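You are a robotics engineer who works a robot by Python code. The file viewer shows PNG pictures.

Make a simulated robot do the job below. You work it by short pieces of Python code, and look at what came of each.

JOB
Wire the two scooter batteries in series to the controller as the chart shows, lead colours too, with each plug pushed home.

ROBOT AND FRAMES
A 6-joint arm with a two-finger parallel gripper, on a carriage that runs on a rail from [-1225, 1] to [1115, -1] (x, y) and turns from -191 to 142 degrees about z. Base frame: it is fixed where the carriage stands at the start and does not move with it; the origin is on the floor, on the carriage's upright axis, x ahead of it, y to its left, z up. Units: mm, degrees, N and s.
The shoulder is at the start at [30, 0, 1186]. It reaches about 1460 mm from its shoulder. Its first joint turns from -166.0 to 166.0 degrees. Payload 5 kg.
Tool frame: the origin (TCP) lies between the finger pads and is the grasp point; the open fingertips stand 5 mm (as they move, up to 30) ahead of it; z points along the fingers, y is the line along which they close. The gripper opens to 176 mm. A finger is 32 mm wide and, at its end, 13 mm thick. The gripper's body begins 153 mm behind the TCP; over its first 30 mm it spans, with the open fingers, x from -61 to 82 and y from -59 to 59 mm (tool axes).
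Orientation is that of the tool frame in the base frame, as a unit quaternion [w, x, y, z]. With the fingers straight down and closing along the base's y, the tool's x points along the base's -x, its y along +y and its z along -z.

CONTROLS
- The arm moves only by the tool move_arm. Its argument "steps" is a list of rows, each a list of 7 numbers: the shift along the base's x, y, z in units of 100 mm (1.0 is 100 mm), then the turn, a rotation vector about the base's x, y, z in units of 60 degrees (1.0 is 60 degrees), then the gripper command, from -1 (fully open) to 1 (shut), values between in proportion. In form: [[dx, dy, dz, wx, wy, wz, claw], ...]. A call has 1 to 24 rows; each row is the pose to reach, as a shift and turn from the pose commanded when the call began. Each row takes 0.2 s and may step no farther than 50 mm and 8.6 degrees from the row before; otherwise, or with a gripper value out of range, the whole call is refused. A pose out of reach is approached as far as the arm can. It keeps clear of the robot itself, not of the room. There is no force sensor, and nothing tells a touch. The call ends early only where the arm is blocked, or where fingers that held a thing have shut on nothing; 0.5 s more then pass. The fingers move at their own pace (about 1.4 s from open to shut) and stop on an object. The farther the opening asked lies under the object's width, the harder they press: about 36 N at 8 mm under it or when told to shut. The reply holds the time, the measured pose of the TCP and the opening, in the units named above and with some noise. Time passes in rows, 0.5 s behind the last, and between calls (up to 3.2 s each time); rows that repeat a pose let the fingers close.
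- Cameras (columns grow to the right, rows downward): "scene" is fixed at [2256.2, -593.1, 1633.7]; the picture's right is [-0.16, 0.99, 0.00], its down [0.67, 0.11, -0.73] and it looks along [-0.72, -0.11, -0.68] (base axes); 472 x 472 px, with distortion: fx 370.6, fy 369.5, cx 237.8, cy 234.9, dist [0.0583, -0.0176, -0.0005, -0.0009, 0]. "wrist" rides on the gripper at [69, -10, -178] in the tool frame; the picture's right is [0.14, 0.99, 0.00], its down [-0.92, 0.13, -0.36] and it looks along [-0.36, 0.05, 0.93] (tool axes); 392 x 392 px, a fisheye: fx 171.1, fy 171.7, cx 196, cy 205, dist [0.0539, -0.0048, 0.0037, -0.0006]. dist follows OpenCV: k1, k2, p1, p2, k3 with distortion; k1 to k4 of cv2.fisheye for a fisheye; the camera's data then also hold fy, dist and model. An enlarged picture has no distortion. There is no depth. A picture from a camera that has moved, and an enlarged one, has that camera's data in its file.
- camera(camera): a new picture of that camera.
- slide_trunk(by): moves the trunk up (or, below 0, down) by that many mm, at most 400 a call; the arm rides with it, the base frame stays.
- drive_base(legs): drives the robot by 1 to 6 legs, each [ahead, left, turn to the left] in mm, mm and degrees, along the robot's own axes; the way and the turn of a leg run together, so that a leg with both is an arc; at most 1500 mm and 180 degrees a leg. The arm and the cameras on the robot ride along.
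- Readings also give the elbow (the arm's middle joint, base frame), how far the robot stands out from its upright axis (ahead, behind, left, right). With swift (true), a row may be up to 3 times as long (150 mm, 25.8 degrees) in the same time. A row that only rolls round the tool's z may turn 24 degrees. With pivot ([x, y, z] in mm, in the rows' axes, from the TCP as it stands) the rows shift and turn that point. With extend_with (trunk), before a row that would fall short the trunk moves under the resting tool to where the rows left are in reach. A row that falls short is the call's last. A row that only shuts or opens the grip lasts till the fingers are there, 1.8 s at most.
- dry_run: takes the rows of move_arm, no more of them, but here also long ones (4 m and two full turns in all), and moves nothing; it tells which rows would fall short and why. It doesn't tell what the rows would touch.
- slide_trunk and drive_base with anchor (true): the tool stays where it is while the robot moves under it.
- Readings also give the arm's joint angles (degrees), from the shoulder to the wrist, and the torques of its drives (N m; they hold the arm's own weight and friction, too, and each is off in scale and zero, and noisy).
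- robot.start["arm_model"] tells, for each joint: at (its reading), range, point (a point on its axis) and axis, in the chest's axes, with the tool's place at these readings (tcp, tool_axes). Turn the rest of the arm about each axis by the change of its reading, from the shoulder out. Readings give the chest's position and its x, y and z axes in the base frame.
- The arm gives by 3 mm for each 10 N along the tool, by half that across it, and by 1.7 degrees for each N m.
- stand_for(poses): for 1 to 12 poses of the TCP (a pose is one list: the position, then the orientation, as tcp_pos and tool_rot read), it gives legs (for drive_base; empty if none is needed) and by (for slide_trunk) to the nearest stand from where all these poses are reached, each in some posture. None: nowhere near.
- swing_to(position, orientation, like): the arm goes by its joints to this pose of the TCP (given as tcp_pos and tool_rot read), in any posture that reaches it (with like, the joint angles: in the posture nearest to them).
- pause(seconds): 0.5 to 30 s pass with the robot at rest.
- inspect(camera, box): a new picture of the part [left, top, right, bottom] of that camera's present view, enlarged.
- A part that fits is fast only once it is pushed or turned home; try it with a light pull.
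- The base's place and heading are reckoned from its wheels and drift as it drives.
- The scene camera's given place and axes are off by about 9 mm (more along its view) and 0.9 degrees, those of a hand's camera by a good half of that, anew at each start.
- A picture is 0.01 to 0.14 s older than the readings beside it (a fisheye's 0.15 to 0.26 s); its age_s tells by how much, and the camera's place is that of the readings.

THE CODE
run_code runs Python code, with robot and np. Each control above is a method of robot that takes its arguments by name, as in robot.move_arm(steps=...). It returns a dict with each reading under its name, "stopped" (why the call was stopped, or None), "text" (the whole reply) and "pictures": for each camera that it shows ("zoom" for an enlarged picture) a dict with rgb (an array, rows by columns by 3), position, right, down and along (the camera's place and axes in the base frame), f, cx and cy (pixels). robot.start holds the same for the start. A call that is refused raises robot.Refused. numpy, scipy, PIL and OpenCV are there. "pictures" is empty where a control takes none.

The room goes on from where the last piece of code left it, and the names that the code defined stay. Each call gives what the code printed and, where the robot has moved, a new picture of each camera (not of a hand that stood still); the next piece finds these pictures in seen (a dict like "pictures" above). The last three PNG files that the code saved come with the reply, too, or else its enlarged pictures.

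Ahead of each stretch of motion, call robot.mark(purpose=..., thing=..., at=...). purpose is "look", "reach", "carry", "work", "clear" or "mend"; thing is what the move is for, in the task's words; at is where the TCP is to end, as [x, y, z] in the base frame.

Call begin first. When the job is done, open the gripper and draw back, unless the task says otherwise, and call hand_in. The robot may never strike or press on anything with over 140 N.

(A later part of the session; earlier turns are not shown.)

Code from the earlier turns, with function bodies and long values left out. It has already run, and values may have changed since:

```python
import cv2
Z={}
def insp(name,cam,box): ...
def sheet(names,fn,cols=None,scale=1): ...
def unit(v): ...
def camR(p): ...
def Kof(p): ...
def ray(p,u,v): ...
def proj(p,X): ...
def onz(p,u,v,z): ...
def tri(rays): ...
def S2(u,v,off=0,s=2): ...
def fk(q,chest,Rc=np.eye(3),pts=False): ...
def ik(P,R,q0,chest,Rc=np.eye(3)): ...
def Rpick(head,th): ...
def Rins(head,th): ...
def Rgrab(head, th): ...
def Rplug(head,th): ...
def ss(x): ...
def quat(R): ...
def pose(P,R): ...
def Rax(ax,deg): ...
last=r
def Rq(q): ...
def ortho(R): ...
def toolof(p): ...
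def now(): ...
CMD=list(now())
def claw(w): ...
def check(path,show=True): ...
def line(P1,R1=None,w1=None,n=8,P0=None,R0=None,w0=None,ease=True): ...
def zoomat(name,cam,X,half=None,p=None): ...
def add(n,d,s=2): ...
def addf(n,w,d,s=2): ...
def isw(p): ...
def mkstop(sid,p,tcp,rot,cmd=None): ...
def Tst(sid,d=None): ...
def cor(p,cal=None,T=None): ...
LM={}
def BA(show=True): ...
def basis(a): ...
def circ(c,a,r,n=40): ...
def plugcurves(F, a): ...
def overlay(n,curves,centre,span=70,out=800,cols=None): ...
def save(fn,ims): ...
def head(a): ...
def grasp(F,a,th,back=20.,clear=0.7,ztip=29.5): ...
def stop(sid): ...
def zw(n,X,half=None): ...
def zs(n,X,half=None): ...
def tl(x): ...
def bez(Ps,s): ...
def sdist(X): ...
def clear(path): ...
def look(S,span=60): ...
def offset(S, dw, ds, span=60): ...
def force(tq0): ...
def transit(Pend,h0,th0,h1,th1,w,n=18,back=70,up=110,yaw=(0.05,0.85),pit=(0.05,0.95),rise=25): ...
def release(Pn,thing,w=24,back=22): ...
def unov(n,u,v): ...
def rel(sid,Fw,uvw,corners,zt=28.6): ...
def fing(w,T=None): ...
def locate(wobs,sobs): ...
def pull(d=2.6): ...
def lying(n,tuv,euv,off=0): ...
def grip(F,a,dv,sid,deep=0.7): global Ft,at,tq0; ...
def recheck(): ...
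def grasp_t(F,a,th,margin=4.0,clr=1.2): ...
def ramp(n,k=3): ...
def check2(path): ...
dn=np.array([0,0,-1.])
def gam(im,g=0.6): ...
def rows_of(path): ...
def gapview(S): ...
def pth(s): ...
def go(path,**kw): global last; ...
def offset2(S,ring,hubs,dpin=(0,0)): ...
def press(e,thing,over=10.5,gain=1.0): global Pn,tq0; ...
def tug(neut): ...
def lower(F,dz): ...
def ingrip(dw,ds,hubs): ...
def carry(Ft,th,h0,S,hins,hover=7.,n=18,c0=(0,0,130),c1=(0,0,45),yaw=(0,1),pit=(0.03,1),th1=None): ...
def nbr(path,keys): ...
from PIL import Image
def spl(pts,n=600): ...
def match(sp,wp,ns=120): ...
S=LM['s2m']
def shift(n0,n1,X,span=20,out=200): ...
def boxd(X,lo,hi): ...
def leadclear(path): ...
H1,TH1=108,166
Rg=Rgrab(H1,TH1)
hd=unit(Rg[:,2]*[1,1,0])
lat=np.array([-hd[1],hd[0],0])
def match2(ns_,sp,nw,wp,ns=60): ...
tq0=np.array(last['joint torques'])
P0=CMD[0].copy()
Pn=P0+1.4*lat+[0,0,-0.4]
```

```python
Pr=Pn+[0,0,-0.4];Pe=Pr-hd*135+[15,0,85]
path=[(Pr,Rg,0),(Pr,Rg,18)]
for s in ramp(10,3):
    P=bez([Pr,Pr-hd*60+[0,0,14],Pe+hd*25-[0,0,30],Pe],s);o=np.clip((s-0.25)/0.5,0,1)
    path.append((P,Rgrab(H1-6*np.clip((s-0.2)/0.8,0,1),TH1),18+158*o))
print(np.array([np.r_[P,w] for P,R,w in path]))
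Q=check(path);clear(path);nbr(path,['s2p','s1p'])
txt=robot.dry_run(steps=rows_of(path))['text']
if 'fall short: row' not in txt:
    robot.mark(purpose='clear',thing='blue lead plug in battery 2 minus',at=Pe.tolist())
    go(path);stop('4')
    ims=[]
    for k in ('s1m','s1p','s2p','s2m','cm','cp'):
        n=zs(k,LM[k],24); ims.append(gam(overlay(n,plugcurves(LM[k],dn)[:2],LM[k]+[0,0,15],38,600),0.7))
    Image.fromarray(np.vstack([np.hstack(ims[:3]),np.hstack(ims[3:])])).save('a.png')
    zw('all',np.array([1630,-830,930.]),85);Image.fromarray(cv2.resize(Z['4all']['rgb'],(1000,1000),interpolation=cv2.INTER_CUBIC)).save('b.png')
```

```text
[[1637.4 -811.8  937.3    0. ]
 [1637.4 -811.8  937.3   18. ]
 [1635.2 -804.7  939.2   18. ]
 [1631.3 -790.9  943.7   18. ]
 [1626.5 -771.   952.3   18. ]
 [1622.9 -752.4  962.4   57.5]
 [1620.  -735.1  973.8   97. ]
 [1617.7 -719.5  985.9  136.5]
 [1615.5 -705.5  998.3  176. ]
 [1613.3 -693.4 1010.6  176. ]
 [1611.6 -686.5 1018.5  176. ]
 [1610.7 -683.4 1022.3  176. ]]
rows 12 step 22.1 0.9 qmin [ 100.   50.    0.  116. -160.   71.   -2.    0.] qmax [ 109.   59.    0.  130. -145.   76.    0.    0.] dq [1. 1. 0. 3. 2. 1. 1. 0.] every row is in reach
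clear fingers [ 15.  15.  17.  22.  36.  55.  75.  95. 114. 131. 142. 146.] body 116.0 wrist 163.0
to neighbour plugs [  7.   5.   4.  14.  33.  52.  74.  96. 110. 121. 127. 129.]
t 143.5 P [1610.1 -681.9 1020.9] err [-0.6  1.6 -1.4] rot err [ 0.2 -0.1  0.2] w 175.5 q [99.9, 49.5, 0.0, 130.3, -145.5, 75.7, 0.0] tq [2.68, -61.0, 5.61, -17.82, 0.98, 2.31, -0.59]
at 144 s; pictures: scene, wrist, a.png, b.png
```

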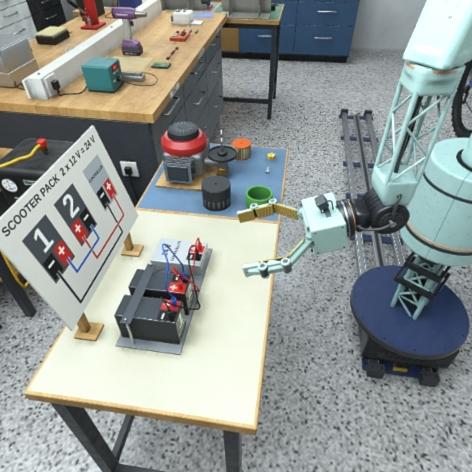

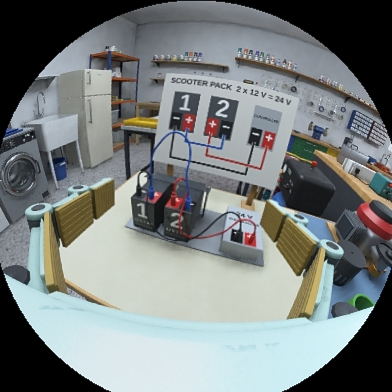

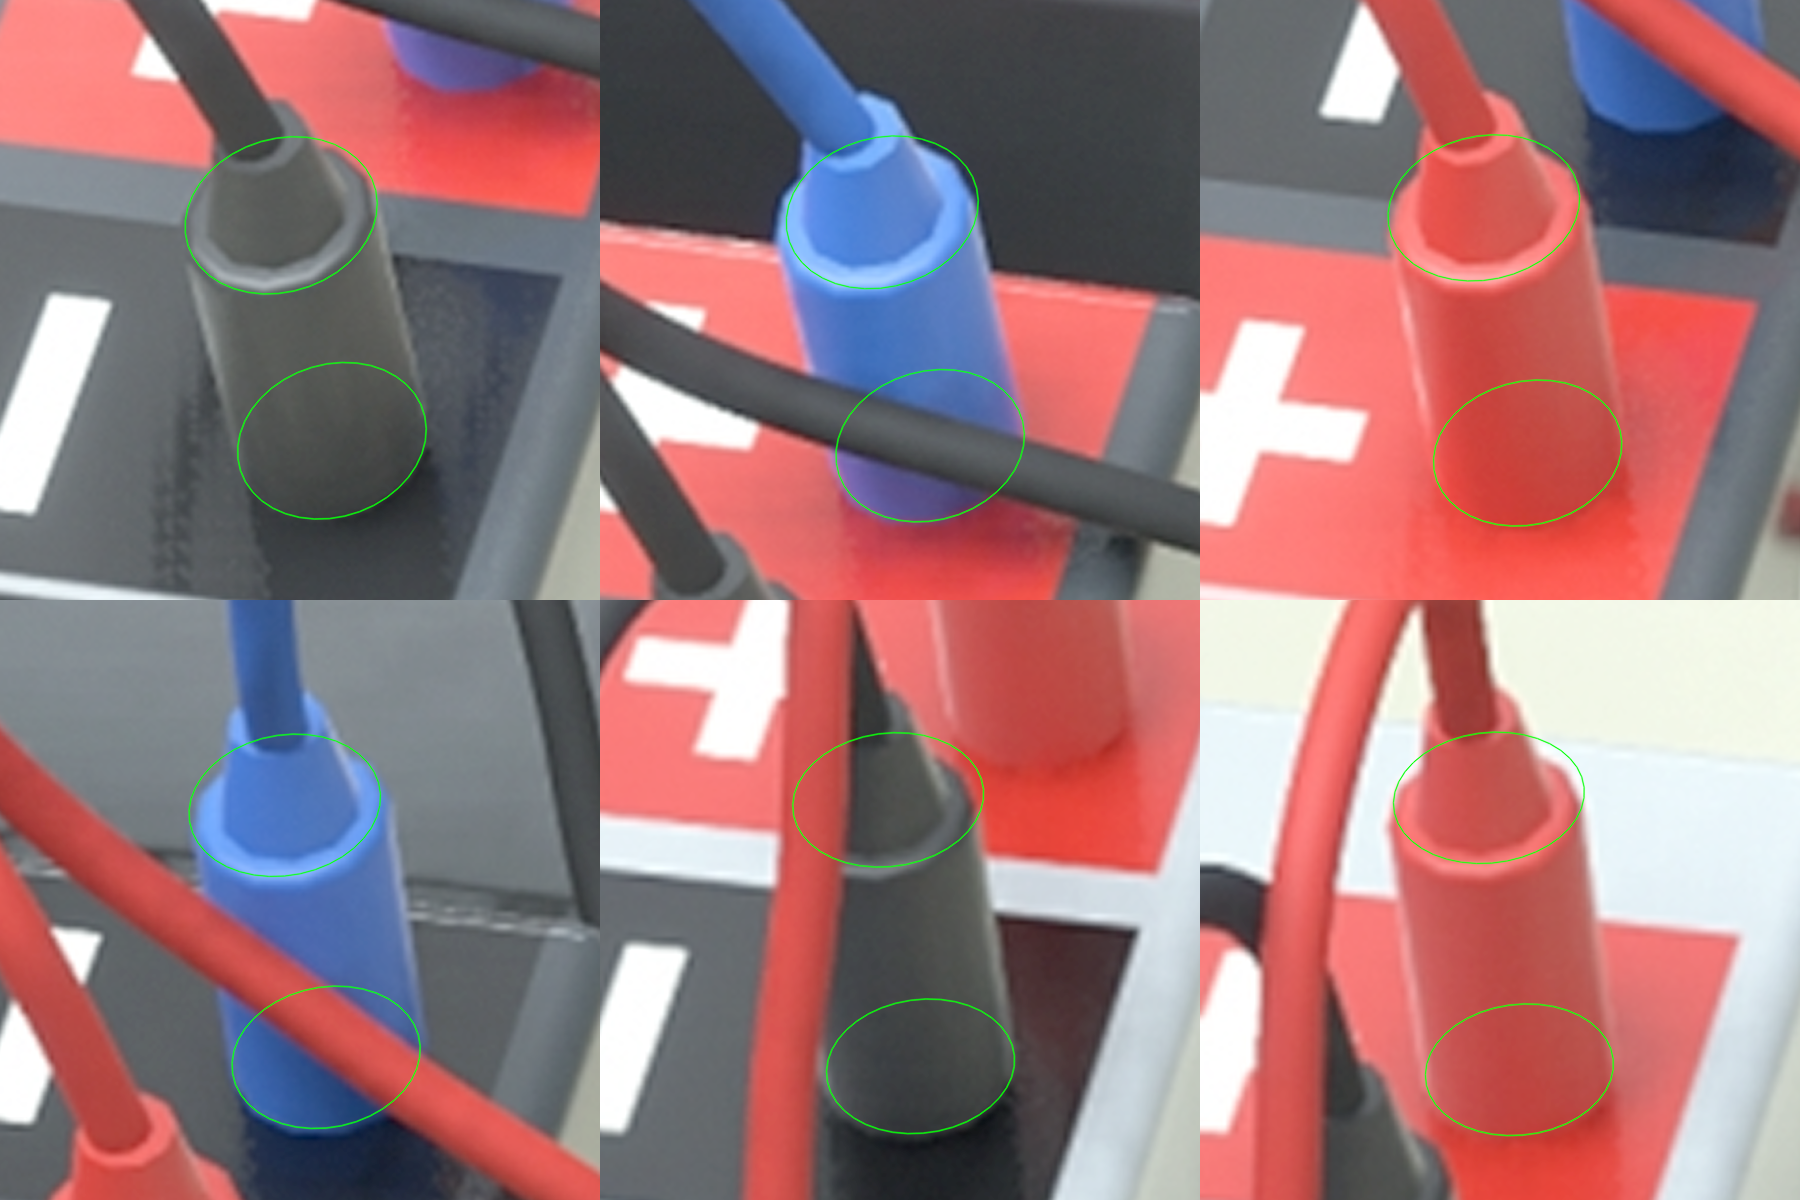

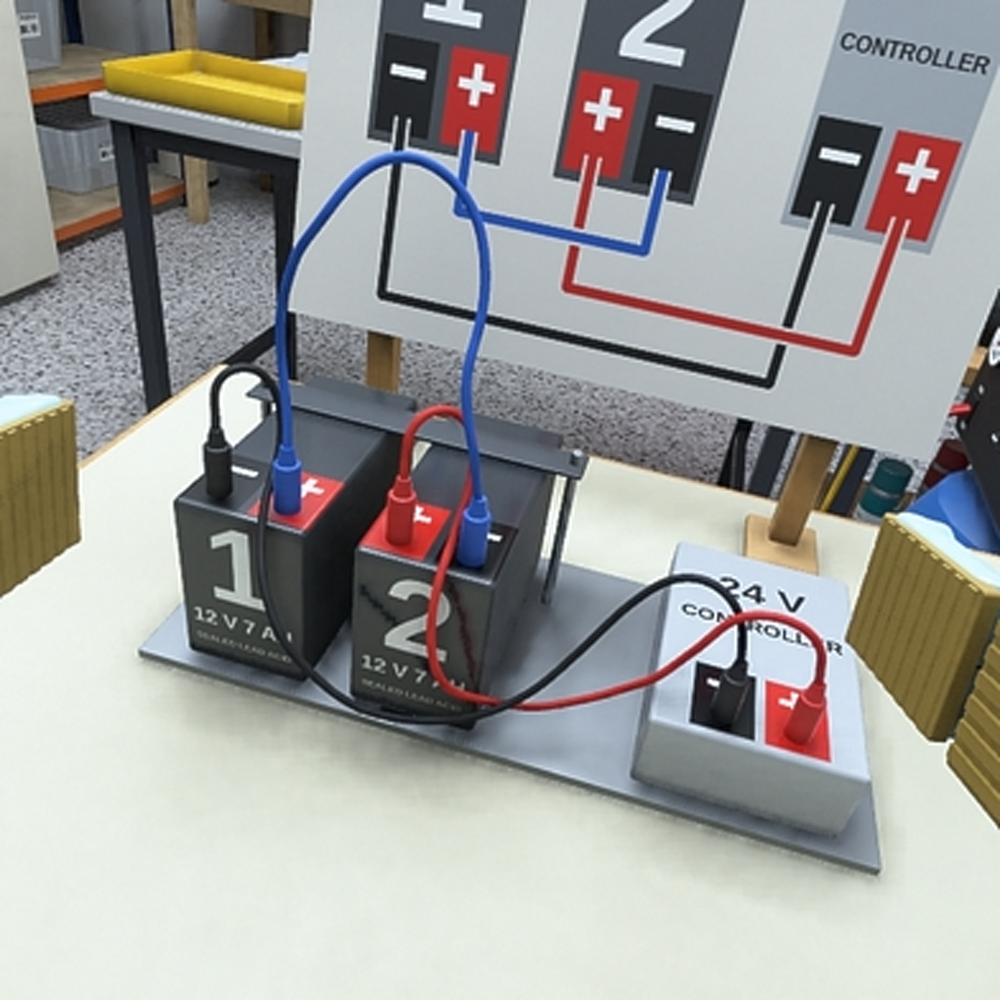

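```python
ims=[]
for k,ns in (('s1p',('ks','ls','4s1p')),('cm',('Us','4cm')),('cp',('fs','4cp')),('s2p',('rs','ss','4s2p'))):
    for n in ns:
        im=gam(overlay(n,plugcurves(LM[k],dn)[:2],LM[k]+[0,0,15],38,380),0.7).copy();cv2.putText(im,n,(5,25),0,0.9,(255,255,0),2);ims.append(im)
Image.fromarray(np.vstack([np.hstack(ims[:5]),np.hstack(ims[5:])])).save('a.png')
print(shift('ls','4s1p',LM['s1p']+[0,0,27]),shift('ls','4s2m',LM['s2m']+[0,0,27]))
a=robot.start['pictures']['scene']['rgb'];b=robot.camera(camera='scene')['pictures']['scene']['rgb']
save('b.png',[cv2.resize(i,None,fx=2,fy=2,interpolation=cv2.INTER_CUBIC) for i in (a,b)])
```

```text
(array([0.7, 0.7]), np.float32(0.5282859)) (array([0.3, 0. ]), np.float32(0.98896575))
at 144 s; pictures: a.png, b.png
```

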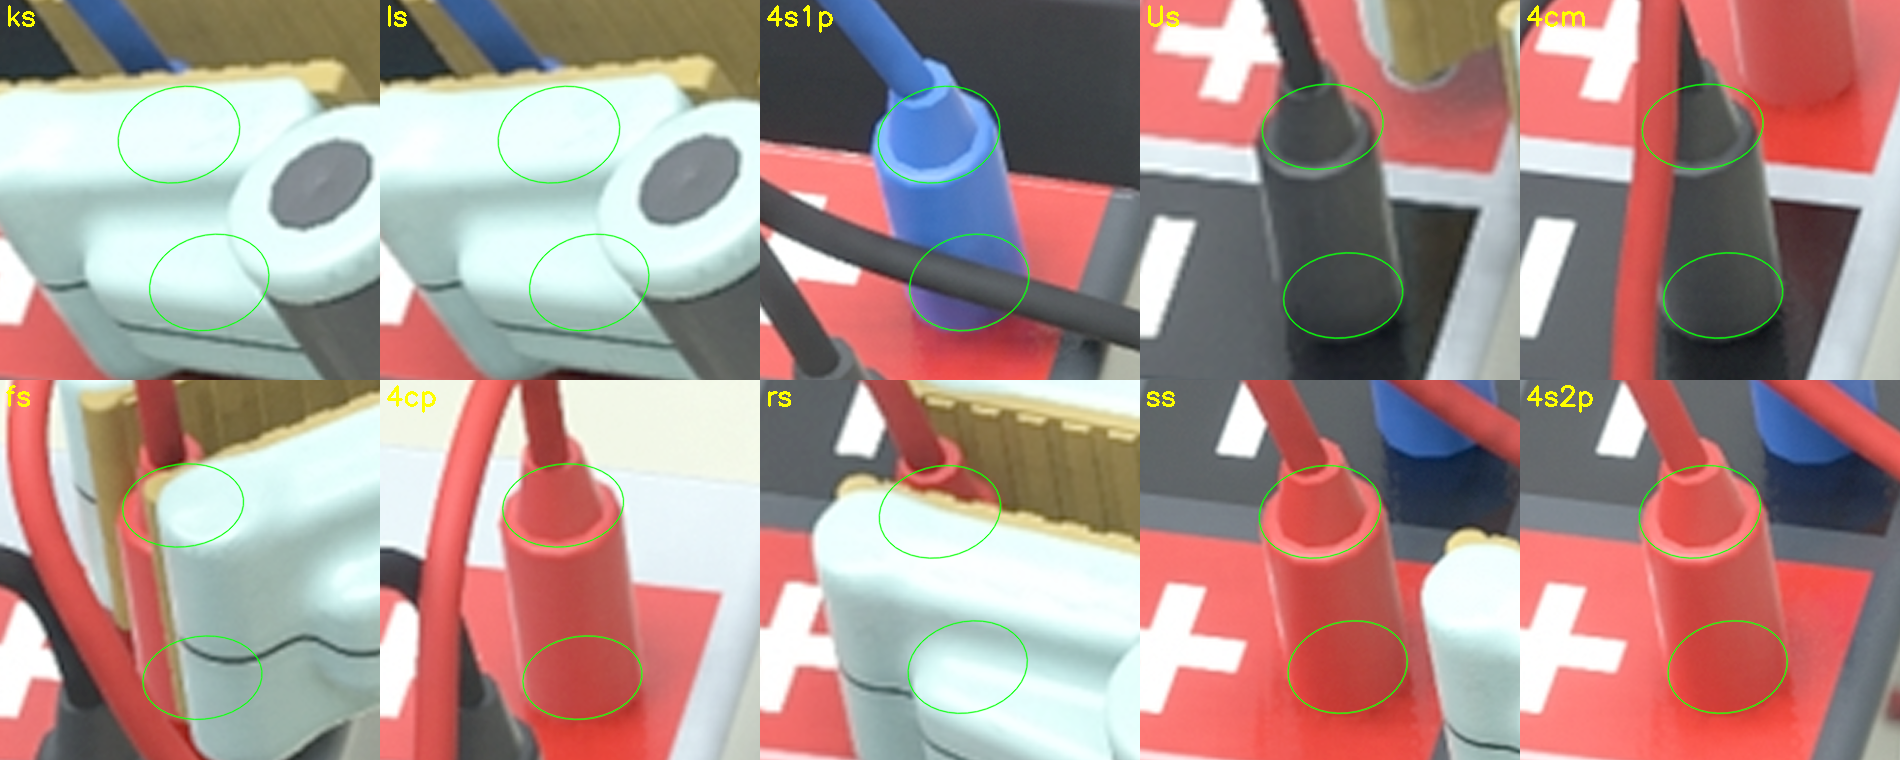

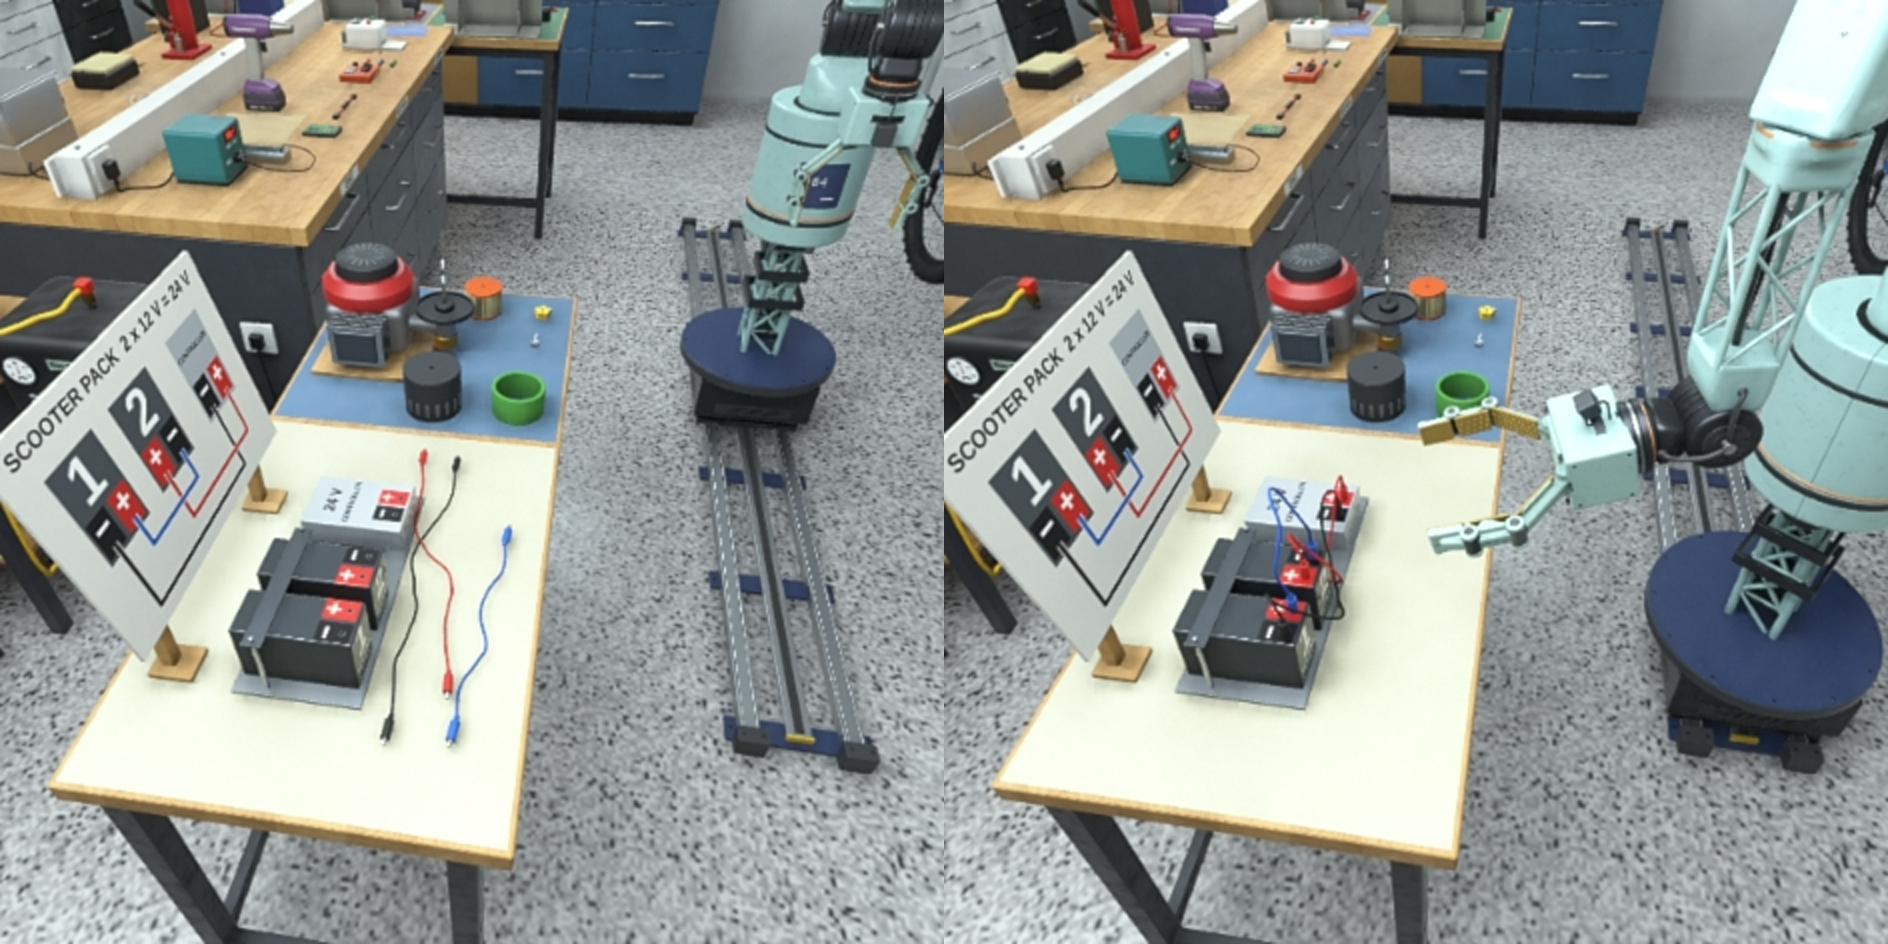

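Request:
hand_in()

```text
Handed in.
```

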